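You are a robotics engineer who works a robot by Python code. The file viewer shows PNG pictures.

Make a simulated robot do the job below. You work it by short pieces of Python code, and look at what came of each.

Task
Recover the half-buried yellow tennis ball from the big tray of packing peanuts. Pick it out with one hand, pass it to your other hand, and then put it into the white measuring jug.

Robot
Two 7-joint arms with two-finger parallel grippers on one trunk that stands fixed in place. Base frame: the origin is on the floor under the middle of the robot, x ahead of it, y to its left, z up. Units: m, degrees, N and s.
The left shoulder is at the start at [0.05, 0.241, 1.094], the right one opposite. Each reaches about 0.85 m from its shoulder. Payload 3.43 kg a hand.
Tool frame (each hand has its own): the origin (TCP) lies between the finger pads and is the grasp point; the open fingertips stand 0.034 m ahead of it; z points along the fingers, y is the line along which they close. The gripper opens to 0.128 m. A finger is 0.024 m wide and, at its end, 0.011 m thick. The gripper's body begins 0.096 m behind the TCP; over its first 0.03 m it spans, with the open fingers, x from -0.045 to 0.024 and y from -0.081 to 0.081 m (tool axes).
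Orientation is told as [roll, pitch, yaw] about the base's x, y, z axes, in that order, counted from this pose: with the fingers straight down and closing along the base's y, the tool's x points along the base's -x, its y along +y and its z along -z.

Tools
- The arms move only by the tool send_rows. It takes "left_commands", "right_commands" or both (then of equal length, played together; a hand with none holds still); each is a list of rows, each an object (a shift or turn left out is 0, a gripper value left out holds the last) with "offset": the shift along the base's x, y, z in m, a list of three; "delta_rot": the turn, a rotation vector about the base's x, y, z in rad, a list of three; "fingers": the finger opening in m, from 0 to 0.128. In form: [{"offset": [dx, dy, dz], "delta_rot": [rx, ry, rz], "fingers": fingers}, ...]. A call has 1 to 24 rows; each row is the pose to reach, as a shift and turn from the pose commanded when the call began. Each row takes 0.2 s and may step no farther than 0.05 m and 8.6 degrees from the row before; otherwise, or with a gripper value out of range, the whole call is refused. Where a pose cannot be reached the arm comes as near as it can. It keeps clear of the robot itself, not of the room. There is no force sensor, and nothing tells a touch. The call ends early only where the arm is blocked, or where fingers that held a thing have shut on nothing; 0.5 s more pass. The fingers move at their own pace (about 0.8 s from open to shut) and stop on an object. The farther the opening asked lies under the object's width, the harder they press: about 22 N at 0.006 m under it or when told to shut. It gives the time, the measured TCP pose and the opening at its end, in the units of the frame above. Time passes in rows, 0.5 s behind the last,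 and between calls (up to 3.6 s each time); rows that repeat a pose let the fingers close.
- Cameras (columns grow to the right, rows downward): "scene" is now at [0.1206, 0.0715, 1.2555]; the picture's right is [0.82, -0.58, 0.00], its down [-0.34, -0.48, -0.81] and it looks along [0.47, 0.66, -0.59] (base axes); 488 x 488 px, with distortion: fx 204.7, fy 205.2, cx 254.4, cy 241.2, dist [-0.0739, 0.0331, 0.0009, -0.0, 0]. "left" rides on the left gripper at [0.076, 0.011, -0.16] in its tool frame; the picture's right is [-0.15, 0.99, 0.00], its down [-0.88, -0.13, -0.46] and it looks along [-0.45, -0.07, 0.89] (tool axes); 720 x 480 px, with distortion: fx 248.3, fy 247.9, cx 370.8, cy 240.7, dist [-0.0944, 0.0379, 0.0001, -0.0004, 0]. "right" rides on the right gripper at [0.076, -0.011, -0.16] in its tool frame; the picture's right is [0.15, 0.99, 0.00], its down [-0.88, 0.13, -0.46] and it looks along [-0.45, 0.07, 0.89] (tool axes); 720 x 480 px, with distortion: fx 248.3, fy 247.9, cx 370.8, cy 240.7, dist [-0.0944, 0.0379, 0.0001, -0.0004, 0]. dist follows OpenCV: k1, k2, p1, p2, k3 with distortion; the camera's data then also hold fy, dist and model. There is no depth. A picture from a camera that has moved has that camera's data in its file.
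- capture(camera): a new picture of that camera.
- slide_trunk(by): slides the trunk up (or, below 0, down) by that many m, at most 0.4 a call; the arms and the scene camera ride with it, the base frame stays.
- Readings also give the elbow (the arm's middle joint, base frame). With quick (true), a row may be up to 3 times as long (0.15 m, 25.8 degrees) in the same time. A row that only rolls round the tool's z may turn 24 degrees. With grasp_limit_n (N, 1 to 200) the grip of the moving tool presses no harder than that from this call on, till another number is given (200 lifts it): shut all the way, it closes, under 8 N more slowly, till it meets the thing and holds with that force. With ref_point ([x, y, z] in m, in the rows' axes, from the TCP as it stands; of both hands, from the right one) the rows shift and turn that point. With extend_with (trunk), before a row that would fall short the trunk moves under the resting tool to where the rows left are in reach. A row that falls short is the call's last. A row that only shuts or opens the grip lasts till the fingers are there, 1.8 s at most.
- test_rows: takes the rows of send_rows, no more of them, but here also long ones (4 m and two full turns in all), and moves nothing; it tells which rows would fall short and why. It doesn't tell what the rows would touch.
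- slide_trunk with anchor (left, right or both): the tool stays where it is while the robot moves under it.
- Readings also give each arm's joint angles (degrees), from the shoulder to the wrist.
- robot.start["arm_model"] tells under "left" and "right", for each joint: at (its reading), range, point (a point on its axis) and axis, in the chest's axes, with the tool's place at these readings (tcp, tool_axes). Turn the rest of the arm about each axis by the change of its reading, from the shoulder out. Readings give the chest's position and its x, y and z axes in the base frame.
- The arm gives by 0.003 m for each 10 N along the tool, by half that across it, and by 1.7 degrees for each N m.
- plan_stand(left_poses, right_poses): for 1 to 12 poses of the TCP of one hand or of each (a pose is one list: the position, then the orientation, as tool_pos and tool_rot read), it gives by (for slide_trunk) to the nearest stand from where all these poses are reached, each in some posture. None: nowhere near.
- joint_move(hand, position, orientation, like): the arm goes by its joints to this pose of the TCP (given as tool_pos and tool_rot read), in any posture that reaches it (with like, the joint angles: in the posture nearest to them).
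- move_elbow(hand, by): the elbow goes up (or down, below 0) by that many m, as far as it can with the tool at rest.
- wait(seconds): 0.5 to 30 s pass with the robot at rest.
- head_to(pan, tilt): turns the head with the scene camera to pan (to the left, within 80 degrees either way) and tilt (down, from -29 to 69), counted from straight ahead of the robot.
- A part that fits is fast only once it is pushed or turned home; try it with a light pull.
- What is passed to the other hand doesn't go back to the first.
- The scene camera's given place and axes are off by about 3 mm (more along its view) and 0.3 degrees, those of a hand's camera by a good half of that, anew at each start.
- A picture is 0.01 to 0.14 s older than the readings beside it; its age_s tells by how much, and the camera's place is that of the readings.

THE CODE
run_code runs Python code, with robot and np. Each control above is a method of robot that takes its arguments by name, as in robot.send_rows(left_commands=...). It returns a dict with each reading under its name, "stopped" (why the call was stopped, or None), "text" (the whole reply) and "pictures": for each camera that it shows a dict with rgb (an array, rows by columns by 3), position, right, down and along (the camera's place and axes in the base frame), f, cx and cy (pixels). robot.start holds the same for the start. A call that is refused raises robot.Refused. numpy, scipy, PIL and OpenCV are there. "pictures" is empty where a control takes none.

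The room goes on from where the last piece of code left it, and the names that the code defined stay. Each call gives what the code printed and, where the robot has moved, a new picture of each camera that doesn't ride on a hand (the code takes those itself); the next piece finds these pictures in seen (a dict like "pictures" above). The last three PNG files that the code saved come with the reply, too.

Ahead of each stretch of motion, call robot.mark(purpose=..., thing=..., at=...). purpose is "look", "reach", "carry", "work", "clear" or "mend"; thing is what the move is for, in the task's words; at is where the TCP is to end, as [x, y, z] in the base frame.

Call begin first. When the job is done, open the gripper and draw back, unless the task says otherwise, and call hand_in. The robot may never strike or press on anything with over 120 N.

Request:
begin()

```text
The code runs in /workdir/runs/start0.
t: 0.0
left_tool_pos: [0.3909, 0.4965, 1.0985]
left_tool_rot: [0.0, -0.1, 0.0]
left_width: 0.1282
left_joint angles: [-9.7, 123.8, 19.2, 81.2, 122.3, -101.1, 3.1]
left_elbow: [0.0972, 0.4938, 1.2668]
right_tool_pos: [0.4394, 0.0035, 1.1524]
right_tool_rot: [0.1, 0.0, 0.1]
right_width: 0.1278
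right_joint angles: [120.0, 2.8, -77.4, 61.2, -68.3, 115.2, -113.3]
right_elbow: [0.3179, -0.2345, 1.2515]
trunk travel left (down, up): [-0.266, 0.135]
chest position: [-0.0001, -0.0001, 1.0941]
chest axes: [[1.0, 0.0004, 0.0], [-0.0004, 1.0, 0.0], [0.0, 0.0, 1.0]]
head pan, tilt: [54.6, 35.9]
at 0 s; pictures: scene
```

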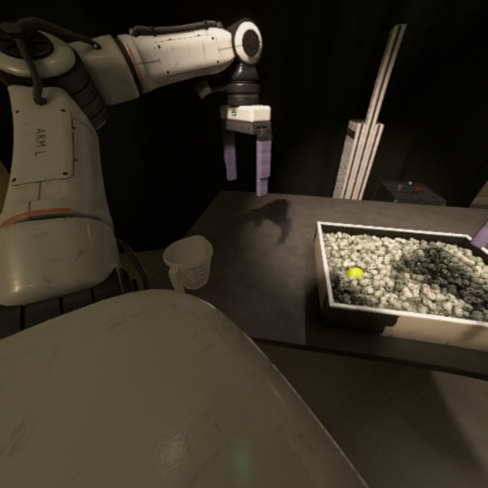

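```python
from PIL import Image
import json
s=robot.start
print({k:(v if k not in('pictures',) else list(v)) for k,v in s.items()})
P={}
for c in ['scene','left','right']:
    r=robot.capture(camera=c)
    p=r['pictures'][c]; P[c]=p
    print(c,{k:v for k,v in p.items() if k!='rgb'})
    im=Image.fromarray(p['rgb'])
    im=im.resize((im.width*2,im.height*2),Image.LANCZOS)
    im.save(f'{c}0.png')
```

```text
{'stopped': None, 'text': 't: 0.0\nleft_tool_pos: [0.3909, 0.4965, 1.0985]\nleft_tool_rot: [0.0, -0.1, 0.0]\nleft_width: 0.1282\nleft_joint angles: [-9.7, 123.8, 19.2, 81.2, 122.3, -101.1, 3.1]\nleft_elbow: [0.0972, 0.4938, 1.2668]\nright_tool_pos: [0.4394, 0.0035, 1.1524]\nright_tool_rot: [0.1, 0.0, 0.1]\nright_width: 0.1278\nright_joint angles: [120.0, 2.8, -77.4, 61.2, -68.3, 115.2, -113.3]\nright_elbow: [0.3179, -0.2345, 1.2515]\ntrunk travel left (down, up): [-0.266, 0.135]\nchest position: [-0.0001, -0.0001, 1.0941]\nchest axes: [[1.0, 0.0004, 0.0], [-0.0004, 1.0, 0.0], [0.0, 0.0, 1.0]]\nhead pan, tilt: [54.6, 35.9]', 't': 0.0, 'left_tool_pos': [0.3909, 0.4965, 1.0985], 'left_tool_rot': [0.0, -0.1, 0.0], 'left_width': 0.1282, 'left_joint angles': [-9.7, 123.8, 19.2, 81.2, 122.3, -101.1, 3.1], 'left_elbow': [0.0972, 0.4938, 1.2668], 'right_tool_pos': [0.4394, 0.0035, 1.1524], 'right_tool_rot': [0.1, 0.0, 0.1], 'right_width': 0.1278, 'right_joint angles': [120.0, 2.8, -77.4, 61.2, -68.3, 115.2, -113.3], 'right_elbow': [0.3179, -0.2345, 1.2515], 'trunk travel left (down, up)': [-0.266, 0.135], 'chest position': [-0.0001, -0.0001, 1.0941], 'chest axes': [[1.0, 0.0004, 0.0], [-0.0004, 1.0, 0.0], [0.0, 0.0, 1.0]], 'head pan, tilt': [54.6, 35.9], 'pictures': ['scene', 'right', 'left'], 'arm_model': {'left': {'at': [-9.68, 123.79, 19.15, 81.15, 122.34, -101.12, 3.11],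 'range': [[-66.0, 170.0], [-23.0, 147.0], [-147.0, 147.0], [2.0, 144.0], [-164.0, 164.0], [-115.0, 115.0], [-172.0, 172.0]], 'point': [[0.05, 0.1768, 0.0], [0.05, 0.2412, 0.0], [0.0587, 0.3184, 0.051], [0.0985, 0.4951, 0.1722], [0.1914, 0.5071, 0.2012], [0.3913, 0.4964, 0.2406], [0.3913, 0.4964, 0.1856]], 'axis': [[0.0, -1.0, 0.0], [0.9858, 0.0, -0.1681], [-0.0935, -0.8311, -0.5483], [0.1915, 0.5254, -0.829], [-0.9798, 0.0525, -0.193], [-0.0535, -0.9986, 0.0], [-0.0002, 0.0, 1.0]], 'slides': [False, False, False, False, False, False, False], 'tcp': [0.3913, 0.4964, 0.0046], 'tool_axes': [[-1.0, -0.0007, -0.0002], [-0.0007, 1.0, 0.0], [0.0002, 0.0, -1.0]]}, 'right': {'at': [119.96, 2.78, -77.43, 61.22, -68.27, 115.16, -113.31], 'range': [[-66.0, 170.0], [-23.0, 147.0], [-147.0, 147.0], [2.0, 144.0], [-164.0, 164.0], [-115.0, 115.0], [-172.0, 172.0]], 'point': [[0.05, -0.1767, 0.0], [0.05, -0.2411, 0.0], [0.1305, -0.2457, 0.0464], [0.3169, -0.2367, 0.1589], [0.367, -0.1672, 0.2065], [0.4399, 0.0024, 0.2934], [0.44, 0.0024, 0.2384]], 'axis': [[0.0, -1.0, 0.0], [0.4994, 0.0, -0.8664], [0.8654, -0.0486, 0.4988], [-0.4965, -0.2174, 0.8403], [0.3574, 0.831, 0.4262], [-0.9187, 0.3951, 0.0], [0.0004, 0.001, -1.0]], 'slides': [False, False, False, False, False, False, False], 'tcp': [0.4401, 0.0026, 0.0574], 'tool_axes': [[-1.0, -0.0007, -0.0004], [-0.0007, 1.0, 0.001], [0.0004, 0.001, -1.0]]}}}
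scene {'position': array([0.1206, 0.0715, 1.2555]), 'right': array([ 0.8155, -0.5788,  0.    ]), 'down': array([-0.3396, -0.4785, -0.8097]), 'along': array([ 0.4687,  0.6603, -0.5868]), 'f': 204.7, 'cx': 254.4, 'cy': 241.2, 'fy': 205.2, 'dist': array([-0.0739,  0.0331,  0.0009, -0.    ,  0.    ]), 'model': 'radial', 'age_s': 0.047}
left {'position': array([0.3161, 0.5074, 1.2587]), 'right': array([ 0.1463,  0.9893, -0.0012]), 'down': array([ 0.8807, -0.1296,  0.4557]), 'along': array([ 0.4506, -0.0678, -0.8901]), 'f': 248.3, 'cx': 370.8, 'cy': 240.7, 'fy': 247.9, 'dist': array([-0.0944,  0.0379,  0.0001, -0.0004,  0.    ]), 'model': 'radial', 'age_s': 0.032}
right {'position': array([ 0.3658, -0.0088,  1.3107]), 'right': array([-0.1478,  0.989 ,  0.0021]), 'down': array([0.8802, 0.1306, 0.4562]), 'along': array([ 0.451 ,  0.0692, -0.8899]), 'f': 248.3, 'cx': 370.8, 'cy': 240.7, 'fy': 247.9, 'dist': array([-0.0944,  0.0379,  0.0001, -0.0004,  0.    ]), 'model': 'radial', 'age_s': 0.026}
at 0 s; pictures: scene0.png, left0.png, right0.png
```

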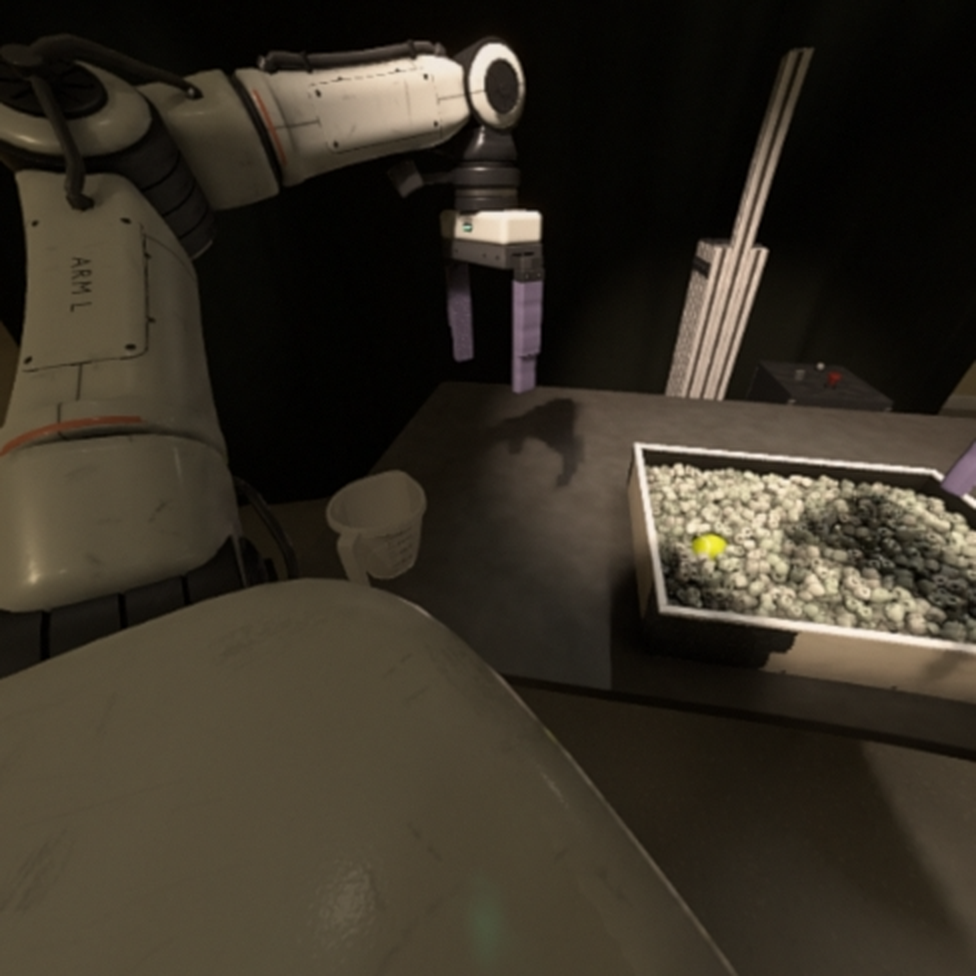

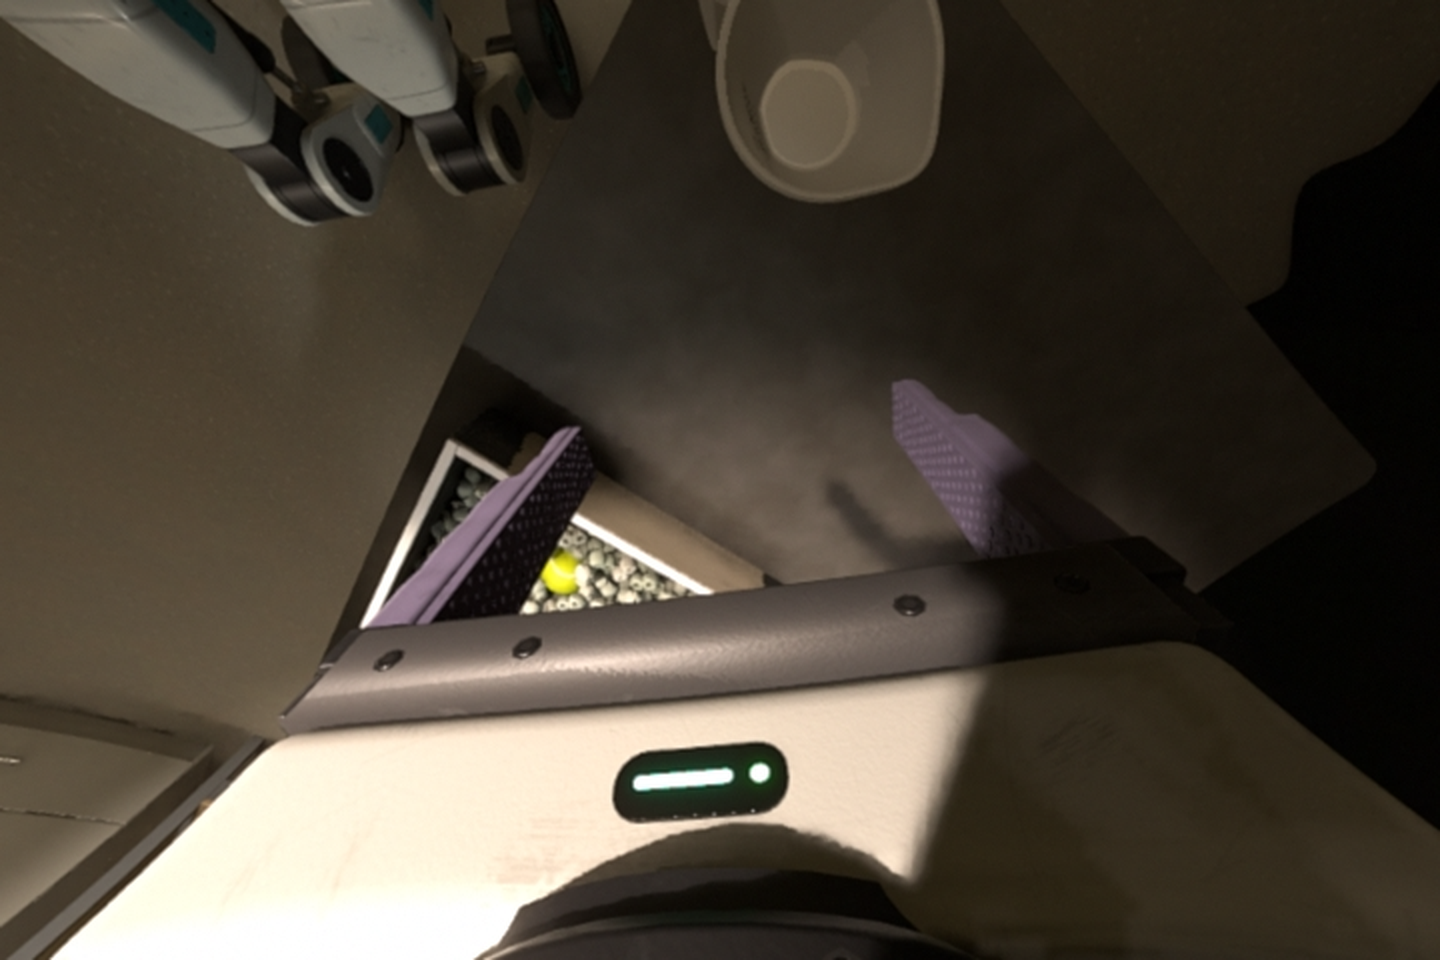

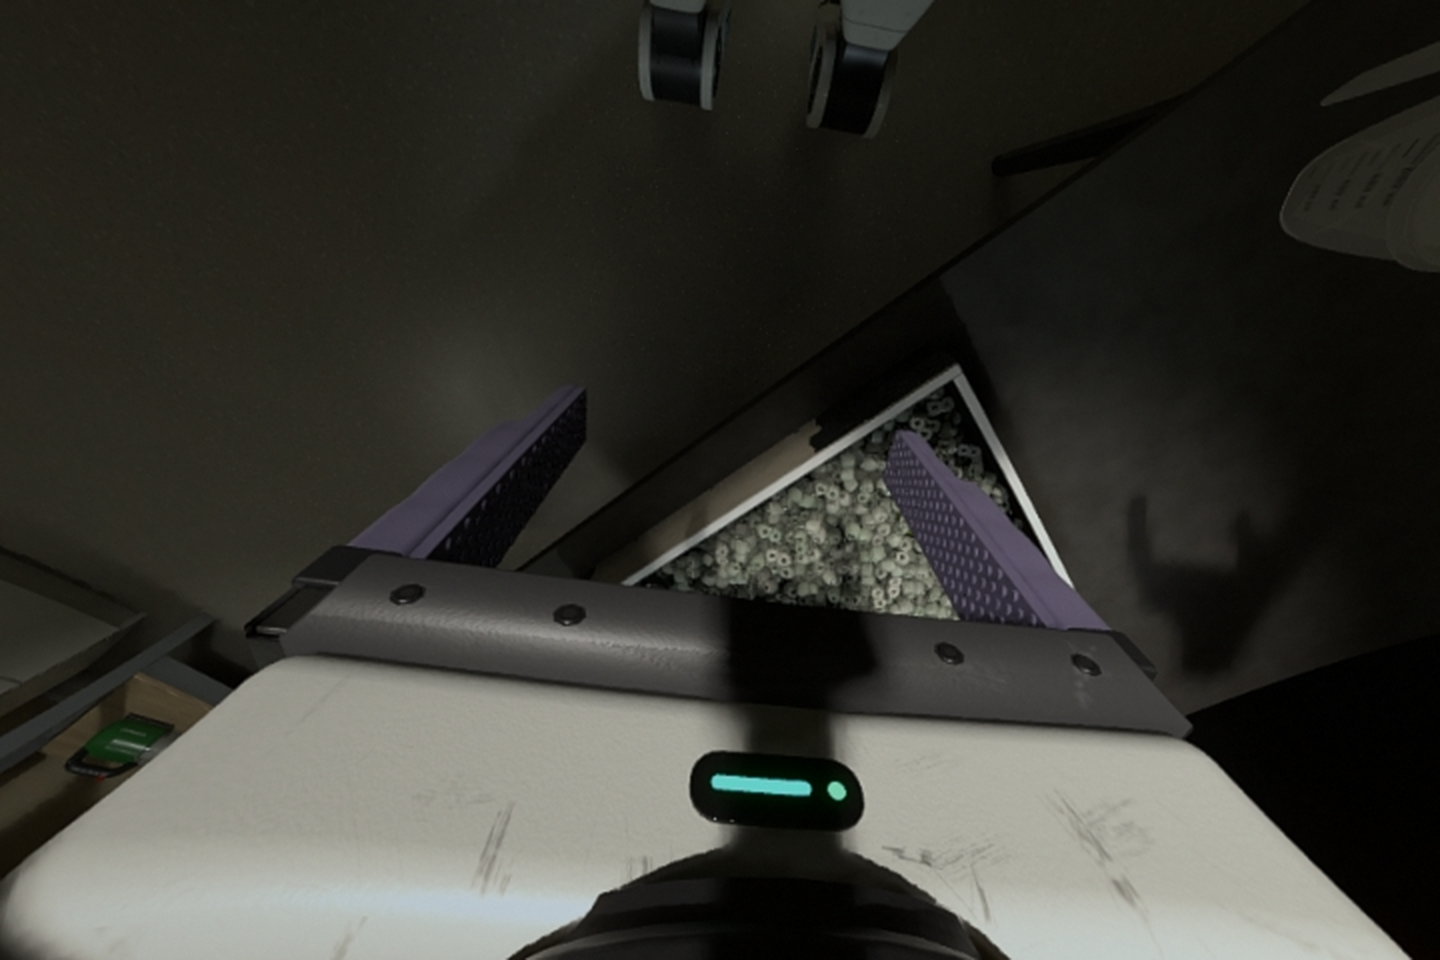

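```python
import cv2
from scipy.spatial.transform import Rotation as Rot
def K(p): return np.array([[p['f'],0,p['cx']],[0,p['fy'],p['cy']],[0,0,1.]])
def ray(p,u,v):
    x=cv2.undistortPointsIter(np.array([[[u,v]]],float),K(p),np.array(p['dist'],float),None,None,(3,100,1e-10))[0,0]
    d=x[0]*np.array(p['right'])+x[1]*np.array(p['down'])+np.array(p['along'])
    return np.array(p['position']),d/np.linalg.norm(d)
def proj(p,X):
    X=np.atleast_2d(X)-p['position']
    R=np.array([p['right'],p['down'],p['along']])
    Y=X@R.T
    uv,_=cv2.projectPoints(Y,np.zeros(3),np.zeros(3),K(p),np.array(p['dist'],float))
    return uv[:,0]
def tri(rs):
    A=np.zeros((3,3));b=np.zeros(3)
    for o,d in rs:
        M=np.eye(3)-np.outer(d,d);A+=M;b+=M@o
    X=np.linalg.solve(A,b)
    return X,[np.linalg.norm(np.cross(X-o,d)) for o,d in rs]
def atz(p,u,v,z):
    o,d=ray(p,u,v);return o+d*(z-o[2])/d[2]
def crop(p,x0,y0,x1,y1,sc,name,gain=1.0,gamma=1.0):
    a=p['rgb'][y0:y1,x0:x1].astype(float)/255
    a=np.clip(a*gain,0,1)**gamma
    im=Image.fromarray((a*255).astype(np.uint8)).resize(((x1-x0)*sc,(y1-y0)*sc),Image.BICUBIC)
    im.save(name);return im
crop(P['scene'],300,210,420,330,8,'a.png')
crop(P['scene'],145,220,235,310,10,'b.png',1.6)
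crop(P['left'],170,200,400,330,6,'c.png')
```

```text
at 0 s; pictures: a.png, b.png, c.png
```

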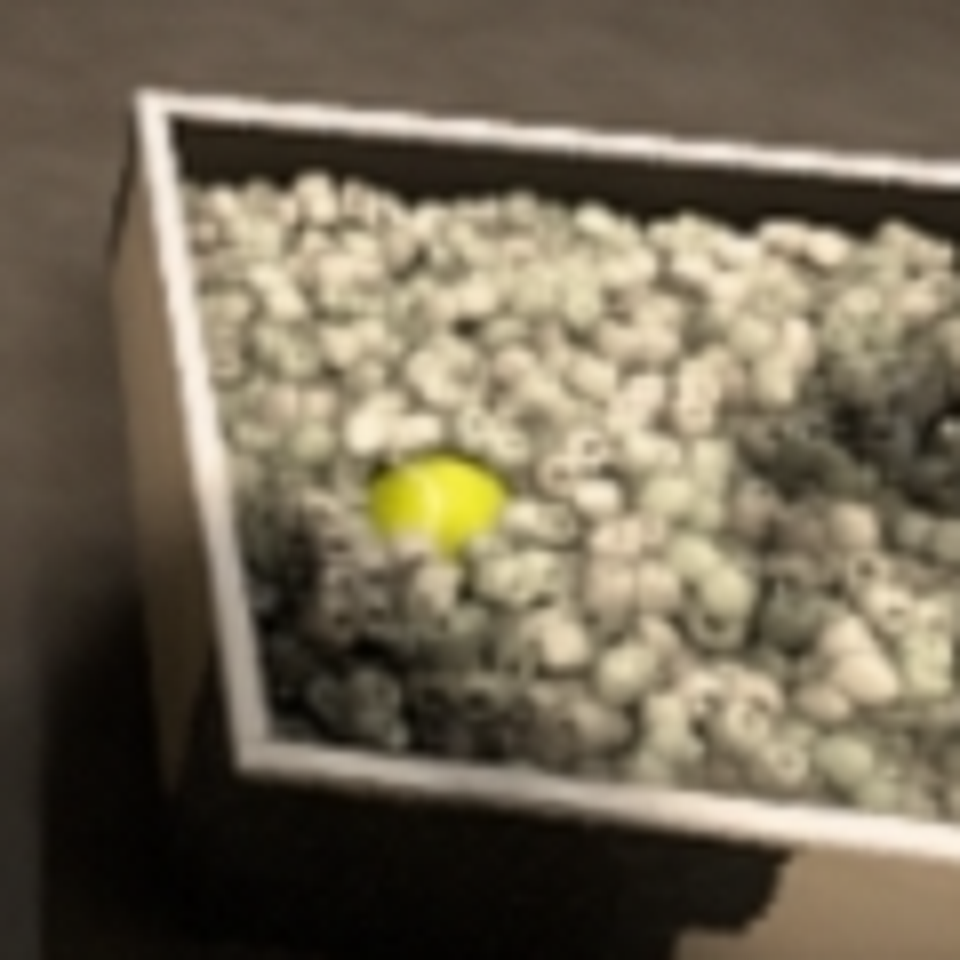

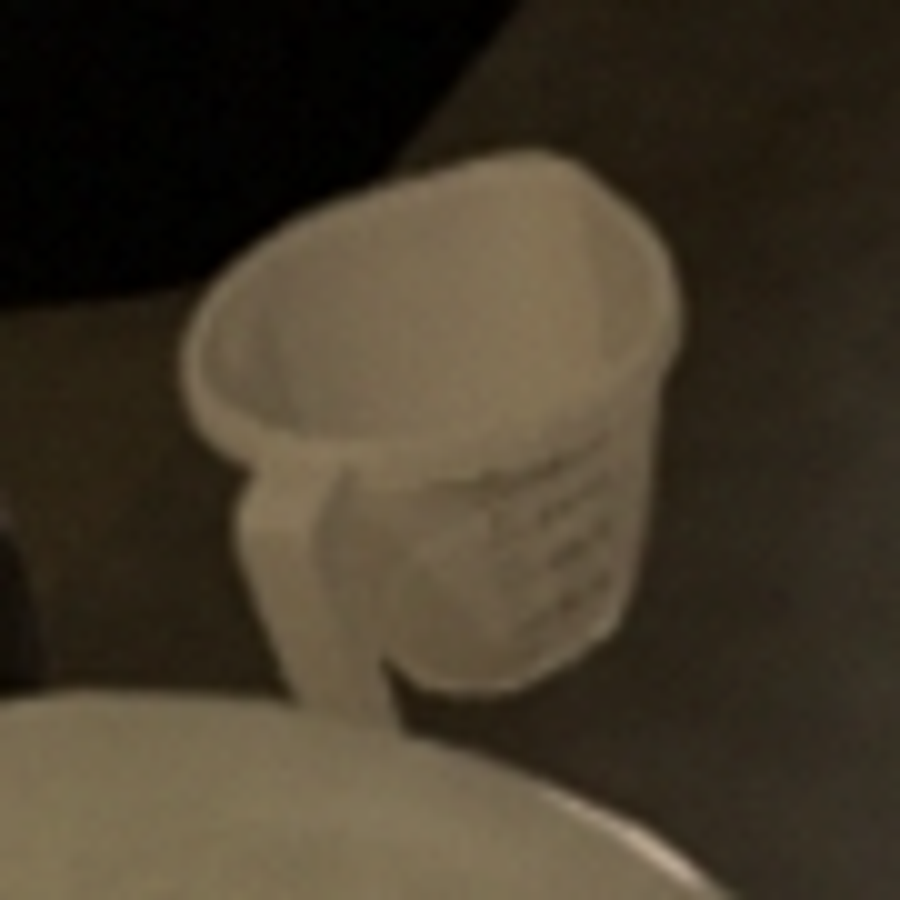

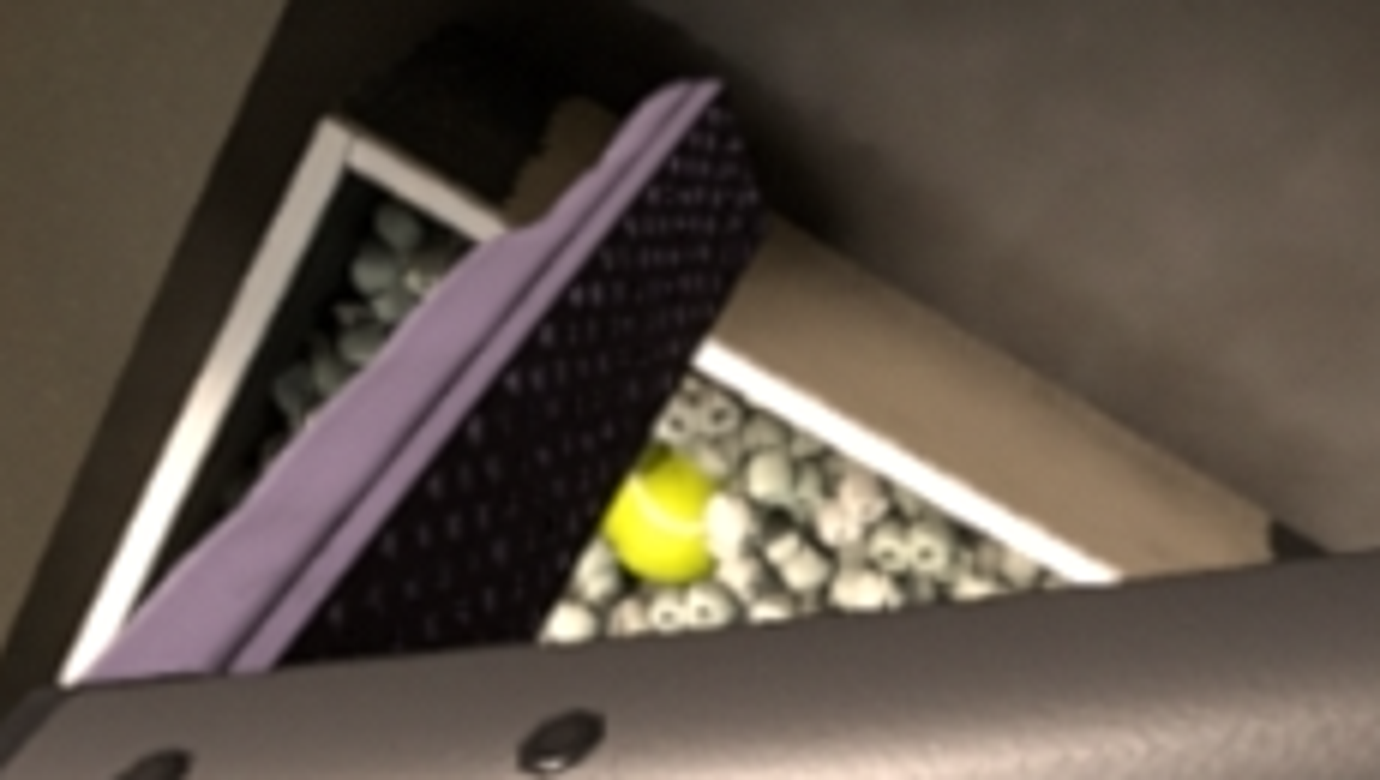

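```python
S,L,Rr=P['scene'],P['left'],P['right']
def px(x0,y0,sc,u,v): return (x0+(u+.5)/sc-.5,y0+(v+.5)/sc-.5)
print('ball',tri([ray(S,*px(300,210,8,440,515)),ray(L,*px(170,200,6,668,518))]))
c=tri([ray(S,*px(300,210,8,238,768)),ray(L,*px(170,200,6,326,116)),ray(Rr,*px(0,0,2,958,364))]);print('corner',c)
zt=c[0][2]
for u,v in [(138,90),(238,768),(950,160),(950,862)]: print(atz(S,*px(300,210,8,u,v),zt))
print(atz(S,*px(0,0,2,938,470),zt))
# table corner
print('table',tri([ray(S,*px(0,0,2,443,382)),ray(L,*px(0,0,2,1380,467))]))
crop(L,330,0,500,120,8,'a.png',2.0)
crop(Rr,600,0,720,150,8,'b.png',2.5)
crop(Rr,380,170,560,330,6,'c.png',1.5)
```

```text
ball (array([0.62798479, 0.2539437 , 0.81063609]), [np.float64(0.0003396547100161614), np.float64(0.00033965471001617736)])
corner (array([0.44364269, 0.21377323, 0.84424268]), [np.float64(0.00034724813346593544), np.float64(0.002065435560877227), np.float64(0.0019925334369767993)])
[0.73322673 0.50290062 0.84424268]
[0.44378734 0.21413768 0.84424268]
[1.01070302 0.23049628 0.84424268]
[0.5860958  0.0689229  0.84424268]
[1.1284448  0.10418203 0.84424268]
table (array([0.67092932, 1.22545587, 0.74559583]), [np.float64(0.004078430241105444), np.float64(0.004078430241105163)])
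at 0 s; pictures: a.png, b.png, c.png
```

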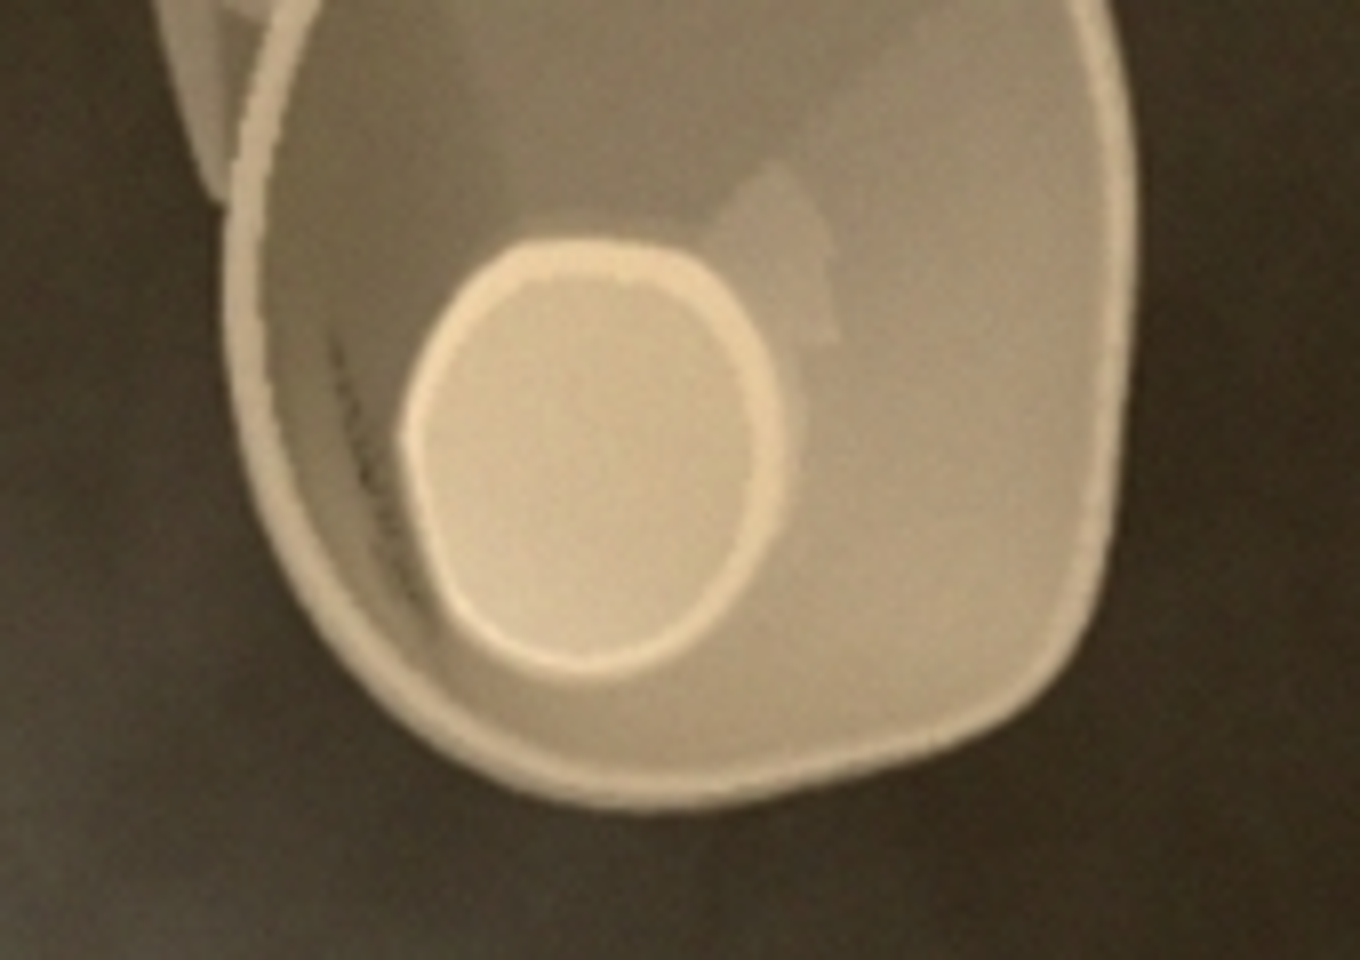

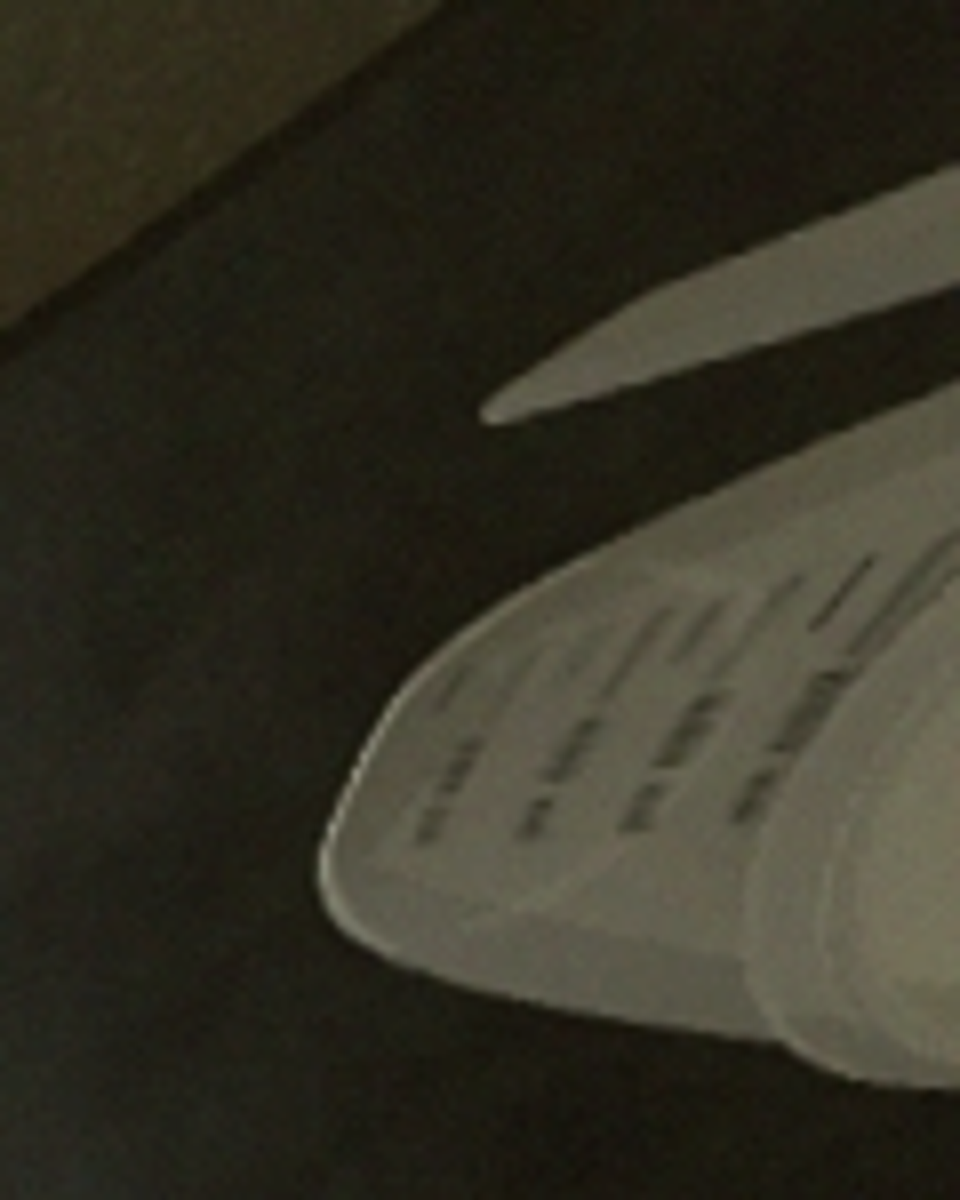

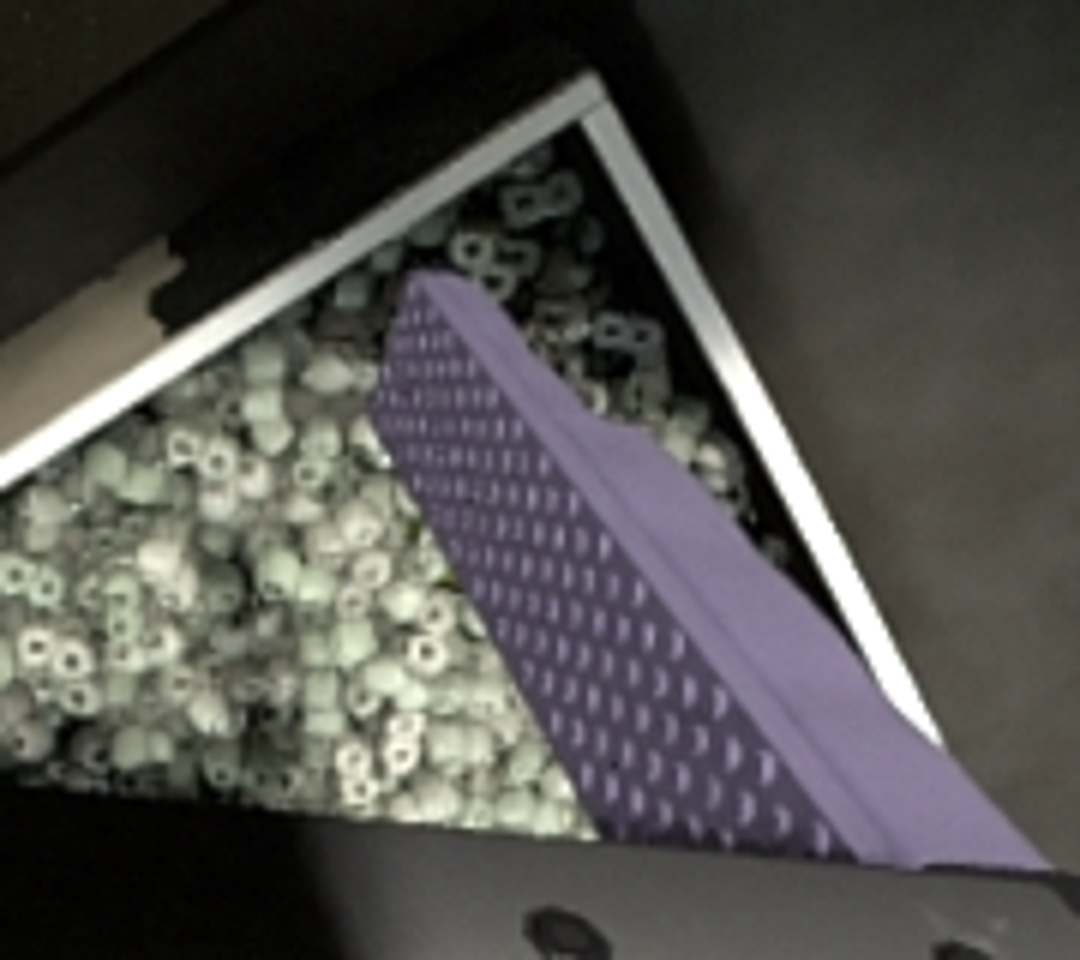

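```python
from scipy.optimize import least_squares
crop(S,340,258,370,288,32,'a.png')
crop(L,265,270,297,302,30,'b.png')
# jug rim (middle of the rim's top)
sr=[(195,370),(215,310),(260,255),(330,210),(420,180),(520,158),(580,180),(640,230),(670,290),(655,345),(600,385),(520,420),(430,443),(340,448),(260,432),(215,405)]
lr=[(295,10),(255,140),(243,290),(265,450),(320,590),(420,710),(530,778),(650,795),(800,770),(950,728),(1050,665),(1095,560),(1112,400),(1120,220),(1092,20)]
sr=[px(145,220,10,*q) for q in sr]; lr=[px(330,0,8,*q) for q in lr]
def dpoly(Q,A):
    B=np.roll(A,-1,0);o=[]
    for q in Q:
        t=np.clip(((q-A)*(B-A)).sum(1)/((B-A)**2).sum(1),0,1)
        o.append(np.linalg.norm(A+t[:,None]*(B-A)-q,axis=1).min())
    return np.array(o)
for z in np.arange(.84,.93,.005):
    A=np.array([atz(S,*q,z) for q in sr]);B=np.array([atz(L,*q,z) for q in lr])
    print(round(z,3),dpoly(B,A).mean().round(4),A.mean(0).round(3))
for z in (.74,.75): print(atz(L,*px(330,0,8,595,455),z), atz(L,*px(330,0,8,405,440),z), atz(L,*px(330,0,8,790,440),z))
```

```text
0.84 0.0333 [0.244 0.623 0.84 ]
0.845 0.0291 [0.242 0.617 0.845]
0.85 0.0247 [0.241 0.61  0.85 ]
0.855 0.0205 [0.239 0.604 0.855]
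0.86 0.0161 [0.238 0.597 0.86 ]
0.865 0.0117 [0.236 0.59  0.865]
0.87 0.0071 [0.235 0.584 0.87 ]
0.875 0.0036 [0.233 0.577 0.875]
0.88 0.0042 [0.232 0.57  0.88 ]
0.885 0.0066 [0.23  0.564 0.885]
0.89 0.0114 [0.229 0.557 0.89 ]
0.895 0.0159 [0.227 0.55  0.895]
0.9 0.0203 [0.226 0.544 0.9  ]
0.905 0.0248 [0.224 0.537 0.905]
0.91 0.0294 [0.223 0.53  0.91 ]
0.915 0.0337 [0.221 0.524 0.915]
0.92 0.038 [0.22  0.517 0.92 ]
0.925 0.0416 [0.218 0.511 0.925]
0.93 0.0442 [0.217 0.504 0.93 ]
[0.22690172 0.57884395 0.74      ] [0.21826737 0.5379001  0.74      ] [0.2298462  0.62158631 0.74      ]
[0.22862137 0.57746658 0.75      ] [0.22015348 0.53731209 0.75      ] [0.23150909 0.61938491 0.75      ]
at 0 s; pictures: a.png, b.png
```

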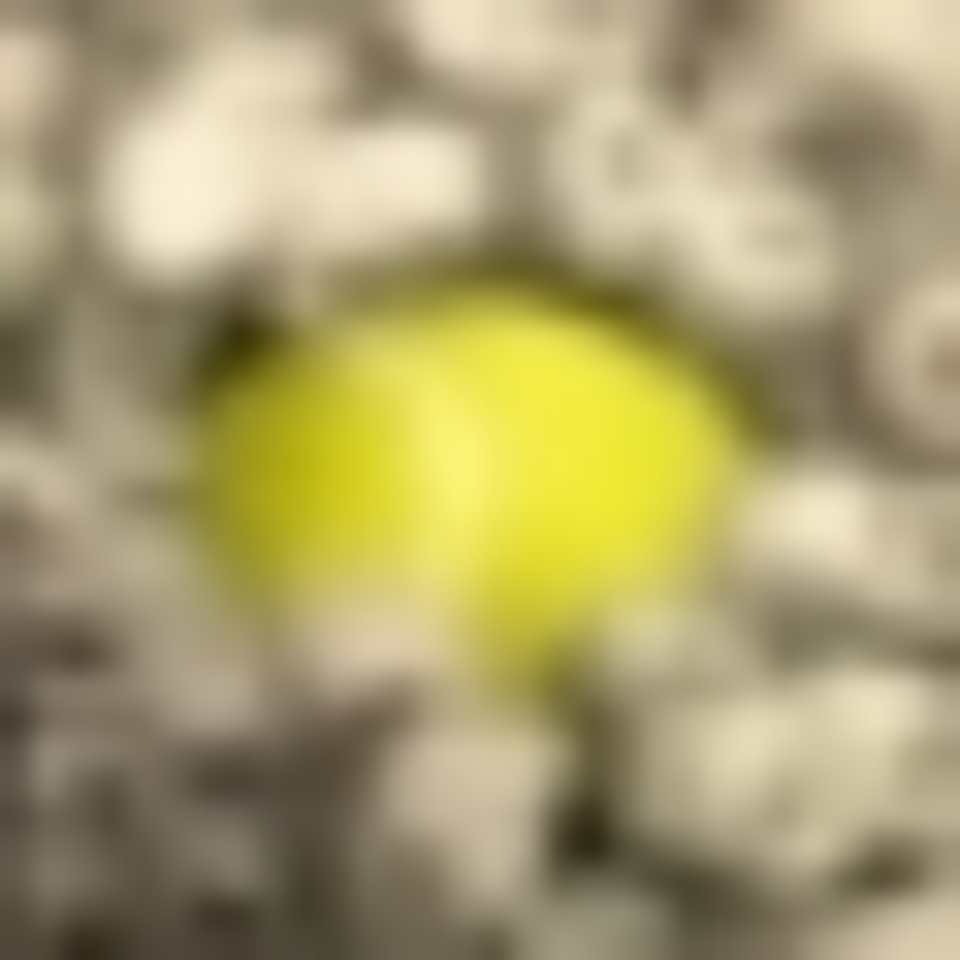

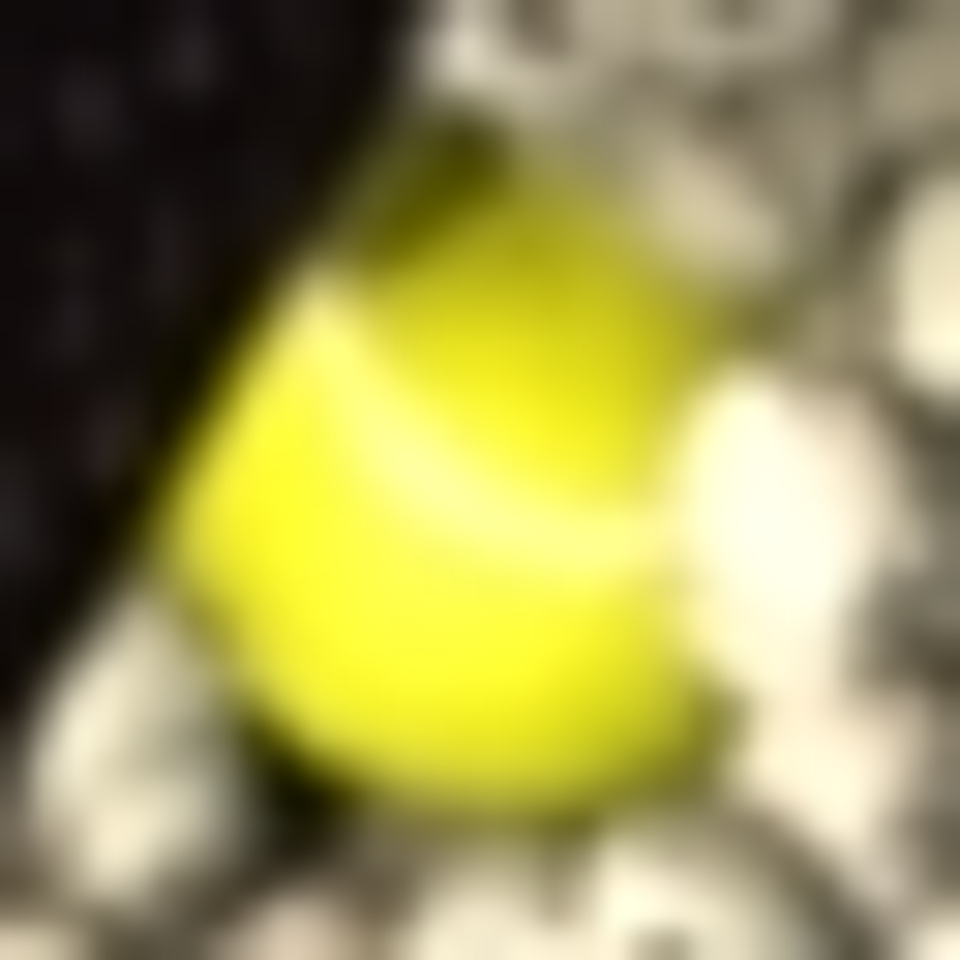

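```python
sb=[px(340,258,32,*q) for q in [(215,395),(270,350),(350,308),(420,288),(500,280),(590,305),(670,350),(730,410)]]
lb=[px(265,270,30,*q) for q in [(165,575),(215,660),(270,725),(350,785),(450,812),(550,815),(640,785),(710,735)]]
rs=[ray(S,*q) for q in sb]+[ray(L,*q) for q in lb]
def fit(rs,r=None,x0=[.62,.25,.8]):
    if r is None: f=lambda x:[np.linalg.norm(np.cross(x[:3]-o,d))-x[3] for o,d in rs]; x=list(x0)+[.033]
    else: f=lambda x:[np.linalg.norm(np.cross(x[:3]-o,d))-r for o,d in rs]; x=x0
    s=least_squares(f,x);return s.x.round(4),np.abs(s.fun).max().round(4)
print(fit(rs),fit(rs,.033),fit(rs,.029))
z=.877
A=np.array([atz(S,*q,z) for q in sr]);B=np.array([atz(L,*q,z) for q in lr])
print(A.round(3),B.round(3))
def circ(Q):
    s=least_squares(lambda x:np.linalg.norm(Q[:,:2]-x[:2],axis=1)-x[2],[.23,.57,.06]);return s.x.round(4),s.fun.round(3)
print(circ(A[[0,1,2,8,9,10,11,12,13,14,15]]),circ(B[[0,1,2,3,4,5,6,13,14]]))
```

```text
(array([0.6287, 0.2542, 0.8071, 0.0258]), np.float64(0.0013)) (array([0.6289, 0.2533, 0.7956]), np.float64(0.0032)) (array([0.6289, 0.2537, 0.8018]), np.float64(0.002))
[[0.166 0.587 0.877]
 [0.179 0.612 0.877]
 [0.199 0.632 0.877]
 [0.225 0.643 0.877]
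 [0.254 0.642 0.877]
 [0.286 0.635 0.877]
 [0.297 0.611 0.877]
 [0.302 0.575 0.877]
 [0.296 0.541 0.877]
 [0.281 0.52  0.877]
 [0.26  0.513 0.877]
 [0.236 0.512 0.877]
 [0.211 0.518 0.877]
 [0.19  0.53  0.877]
 [0.174 0.549 0.877]
 [0.167 0.568 0.877]] [[0.188 0.521 0.877]
 [0.202 0.512 0.877]
 [0.22  0.507 0.877]
 [0.242 0.507 0.877]
 [0.263 0.513 0.877]
 [0.283 0.527 0.877]
 [0.296 0.544 0.877]
 [0.301 0.564 0.877]
 [0.301 0.59  0.877]
 [0.298 0.616 0.877]
 [0.29  0.633 0.877]
 [0.276 0.641 0.877]
 [0.254 0.643 0.877]
 [0.231 0.644 0.877]
 [0.206 0.639 0.877]]
(array([0.2376, 0.5782, 0.0689]), array([ 0.003, -0.001, -0.003,  0.   ,  0.003,  0.   , -0.003, -0.003,
       -0.001,  0.001,  0.003])) (array([0.2326, 0.5751, 0.0695]), array([ 0.001,  0.   , -0.001, -0.001, -0.   ,  0.   ,  0.001, -0.   ,
       -0.   ]))
at 0 s; pictures: none, as the robot has not moved
```

```python
AM=robot.start['arm_model']
R0=np.diag([-1.,1,-1])
def rpy2R(r): return Rot.from_euler('xyz',r,degrees=True).as_matrix()@R0
def R2rpy(R): return Rot.from_matrix(R@R0.T).as_euler('xyz',degrees=True)
def fk(h,q,cz=1.0941,full=False):
    m=AM[h];R=np.eye(3);t=np.zeros(3);pts=[]
    for i in range(7):
        p=np.array(m['point'][i]);a=np.array(m['axis'][i]);a/=np.linalg.norm(a)
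        pts.append(R@p+t+[0,0,cz])
        Ri=Rot.from_rotvec(a*np.radians(q[i]-m['at'][i])).as_matrix()
        t=t+R@(p-Ri@p);R=R@Ri
    X=R@np.array(m['tcp'])+t+[0,0,cz];T=R@np.array(m['tool_axes']).T
    return (X,T,np.array(pts)) if full else (X,T)
def ik(h,X,T,q0,cz=1.0941,w=1e-5):
    rg=np.array(AM[h]['range'])
    q0=np.clip(q0,rg[:,0]+.01,rg[:,1]-.01)
    def f(q):
        x,t=fk(h,q,cz)
        return np.r_[x-X,.2*Rot.from_matrix(t@T.T).as_rotvec(),w*(q-q0)]
    s=least_squares(f,q0,bounds=(rg[:,0],rg[:,1]),x_scale=30,max_nfev=60)
    return s.x,np.linalg.norm(s.fun[:6])
qL=np.array(s['left_joint angles']) if isinstance(s,dict) else None
qL=np.array(robot.start['left_joint angles']);qR=np.array(robot.start['right_joint angles'])
x,t,pts=fk('right',qR,full=True);print(x,R2rpy(t),np.linalg.norm(pts[3]-pts[1]),np.linalg.norm(pts[5]-pts[3]),np.linalg.norm(x-pts[5]))
for e in (2,10,20,30,40):
    q=qR.copy();q[3]=e;x,t,pts=fk('right',q,full=True);print(e,np.linalg.norm(pts[5]-pts[1]))
ball=np.array([.629,.254,.805])
def toolR(az,tilt,roll):
    # fingers lean by tilt from straight down toward azimuth az; roll 0: camera underneath
    return Rot.from_euler('z',az,degrees=True).as_matrix()@Rot.from_euler('y',-tilt,degrees=True).as_matrix()@R0@Rot.from_euler('z',roll,degrees=True).as_matrix()
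for tilt in (30,35,40,45,50,55):
  for roll in (0,180):
    T=toolR(40.5,tilt,roll)
    q,e=ik('right',ball,T,qR)
    r=robot.plan_stand(right_poses=[list(ball)+list(R2rpy(T))])
    print(tilt,roll,q.round(0),round(e,4),r['text'])
```

```text
[0.44016833 0.00233367 1.15196717] [ 0.05570259 -0.06914825 -0.00187184] 0.3106512198389445 0.3006460727064339 0.23600016949368308
2 0.6105959536502726
10 0.6111507342269821
20 0.6076593394161967
30 0.5995445614546246
40 0.586868211305914
30 0 [  78.  -23.  -90.   32. -110.   47. -161.] 0.04 by: None
30 180 [  78.  -23.  -90.   32. -110.   47.   19.] 0.0401 by: None
35 0 [  77.  -23.  -90.   32. -113.   44. -159.] 0.0293 by: None
35 180 [  77.  -23.  -90.   32. -113.   44.   21.] 0.0293 by: None
40 0 [  76.  -23.  -90.   32. -117.   41. -157.] 0.0191 by: None
40 180 [  76.  -23.  -90.   32. -117.   41.   23.] 0.0191 by: None
45 0 [  74.  -23.  -90.   33. -122.   37. -154.] 0.0095 by: None
45 180 [  74.  -23.  -90.   33. -122.   37.   26.] 0.0095 by: None
50 0 [  73.  -23.  -91.   33. -127.   34. -149.] 0.0007 by: None
50 180 [  73.  -23.  -90.   33. -128.   34.   31.] 0.0007 by: None
55 0 [  78.  -21. -108.   39. -128.   25. -129.] 0.0 by: -0.1
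55 180 [  59.  -22.  -63.   39. -156.   36.   24.] 0.0 by: -0.1
at 0 s; pictures: scene
```

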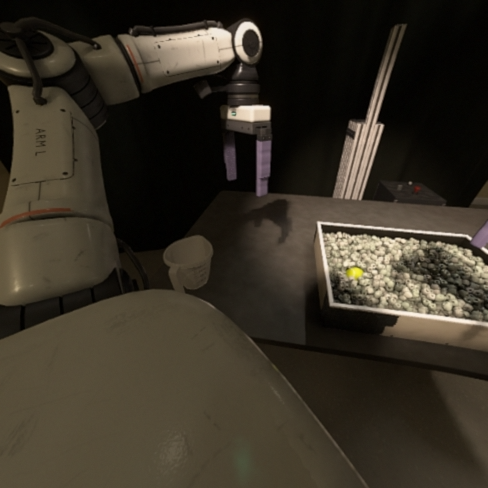

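```python
for d in (0.012,0.018):
  for az in (35,41,47,53):
    for tilt in (44,47,50,53):
        T=toolR(az,tilt,180);X=ball-d*T[:,2]
        r=robot.plan_stand(right_poses=[list(X)+list(R2rpy(T))])
        q,e=ik('right',X,T,np.array([85,-20,-90,35,-120,40,30.]),cz=.98)
        print(d,az,tilt,q.round(0),round(e,4),r['text'])
print(robot.plan_stand(right_poses=[[.232,.576,.93]+list(R2rpy(toolR(80,85,180)))])['text'])
crop(S,180,10,300,210,6,'a.png',1.3,.7)
```

```text
0.012 35 44 [  90.  -23.  -90.   39. -113.   52.   35.] 0.0016 by: None
0.012 35 47 [  89.  -21.  -89.   43. -119.   50.   39.] 0.0 by: None
0.012 35 50 [  88.  -19.  -90.   48. -124.   49.   45.] 0.0 by: None
0.012 35 53 [  87.  -17.  -91.   52. -130.   47.   50.] 0.0 by: -0.1
0.012 41 44 [  88.  -22.  -85.   38. -112.   51.   24.] 0.0 by: None
0.012 41 47 [  88.  -19.  -87.   44. -115.   48.   30.] 0.0 by: None
0.012 41 50 [  87.  -16.  -89.   49. -119.   45.   35.] 0.0 by: -0.1
0.012 41 53 [  86.  -14.  -90.   53. -125.   43.   40.] 0.0 by: -0.1
0.012 47 44 [  87.  -21.  -82.   37. -108.   50.   14.] 0.0 by: None
0.012 47 47 [  87.  -17.  -85.   43. -110.   47.   18.] 0.0 by: None
0.012 47 50 [  86.  -15.  -87.   48. -113.   43.   23.] 0.0 by: -0.1
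0.012 47 53 [  86.  -13.  -88.   52. -117.   40.   28.] 0.0 by: -0.1
0.012 53 44 [  86.  -21.  -79.   34. -103.   50.    1.] 0.0 by: None
0.012 53 47 [  85.  -17.  -81.   41. -105.   47.    5.] 0.0 by: None
0.012 53 50 [  85.  -14.  -83.   46. -107.   43.    9.] 0.0 by: -0.1
0.012 53 53 [  84.  -12.  -85.   50. -109.   39.   13.] 0.0 by: -0.1
0.018 35 44 [  90.  -22.  -87.   40. -116.   53.   35.] 0.0 by: None
0.018 35 47 [  89.  -20.  -89.   46. -120.   51.   41.] 0.0 by: None
0.018 35 50 [  88.  -18.  -90.   51. -125.   50.   46.] 0.0 by: -0.1
0.018 35 53 [  87.  -16.  -90.   54. -131.   48.   51.] 0.0 by: -0.1
0.018 41 44 [  89.  -20.  -86.   41. -112.   52.   26.] 0.0 by: None
0.018 41 47 [  88.  -18.  -87.   47. -115.   49.   31.] 0.0 by: -0.1
0.018 41 50 [  88.  -15.  -89.   51. -120.   46.   36.] 0.0 by: -0.1
0.018 41 53 [  87.  -13.  -89.   55. -125.   44.   41.] 0.0 by: -0.1
0.018 47 44 [  88.  -19.  -83.   40. -108.   51.   15.] 0.0 by: None
0.018 47 47 [  87.  -16.  -85.   46. -110.   47.   20.] 0.0 by: -0.1
0.018 47 50 [  87.  -14.  -87.   50. -114.   44.   25.] 0.0 by: -0.1
0.018 47 53 [  86.  -12.  -88.   54. -118.   41.   29.] 0.0 by: -0.1
0.018 53 44 [  87.  -19.  -79.   37. -104.   51.    3.] 0.0 by: None
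0.018 53 47 [  86.  -16.  -81.   43. -105.   47.    7.] 0.0 by: None
0.018 53 50 [  85.  -13.  -83.   48. -107.   43.   11.] 0.0 by: -0.1
0.018 53 53 [  85.  -11.  -85.   52. -110.   39.   15.] 0.0 by: -0.1
by: None
at 0 s; pictures: scene, a.png
```

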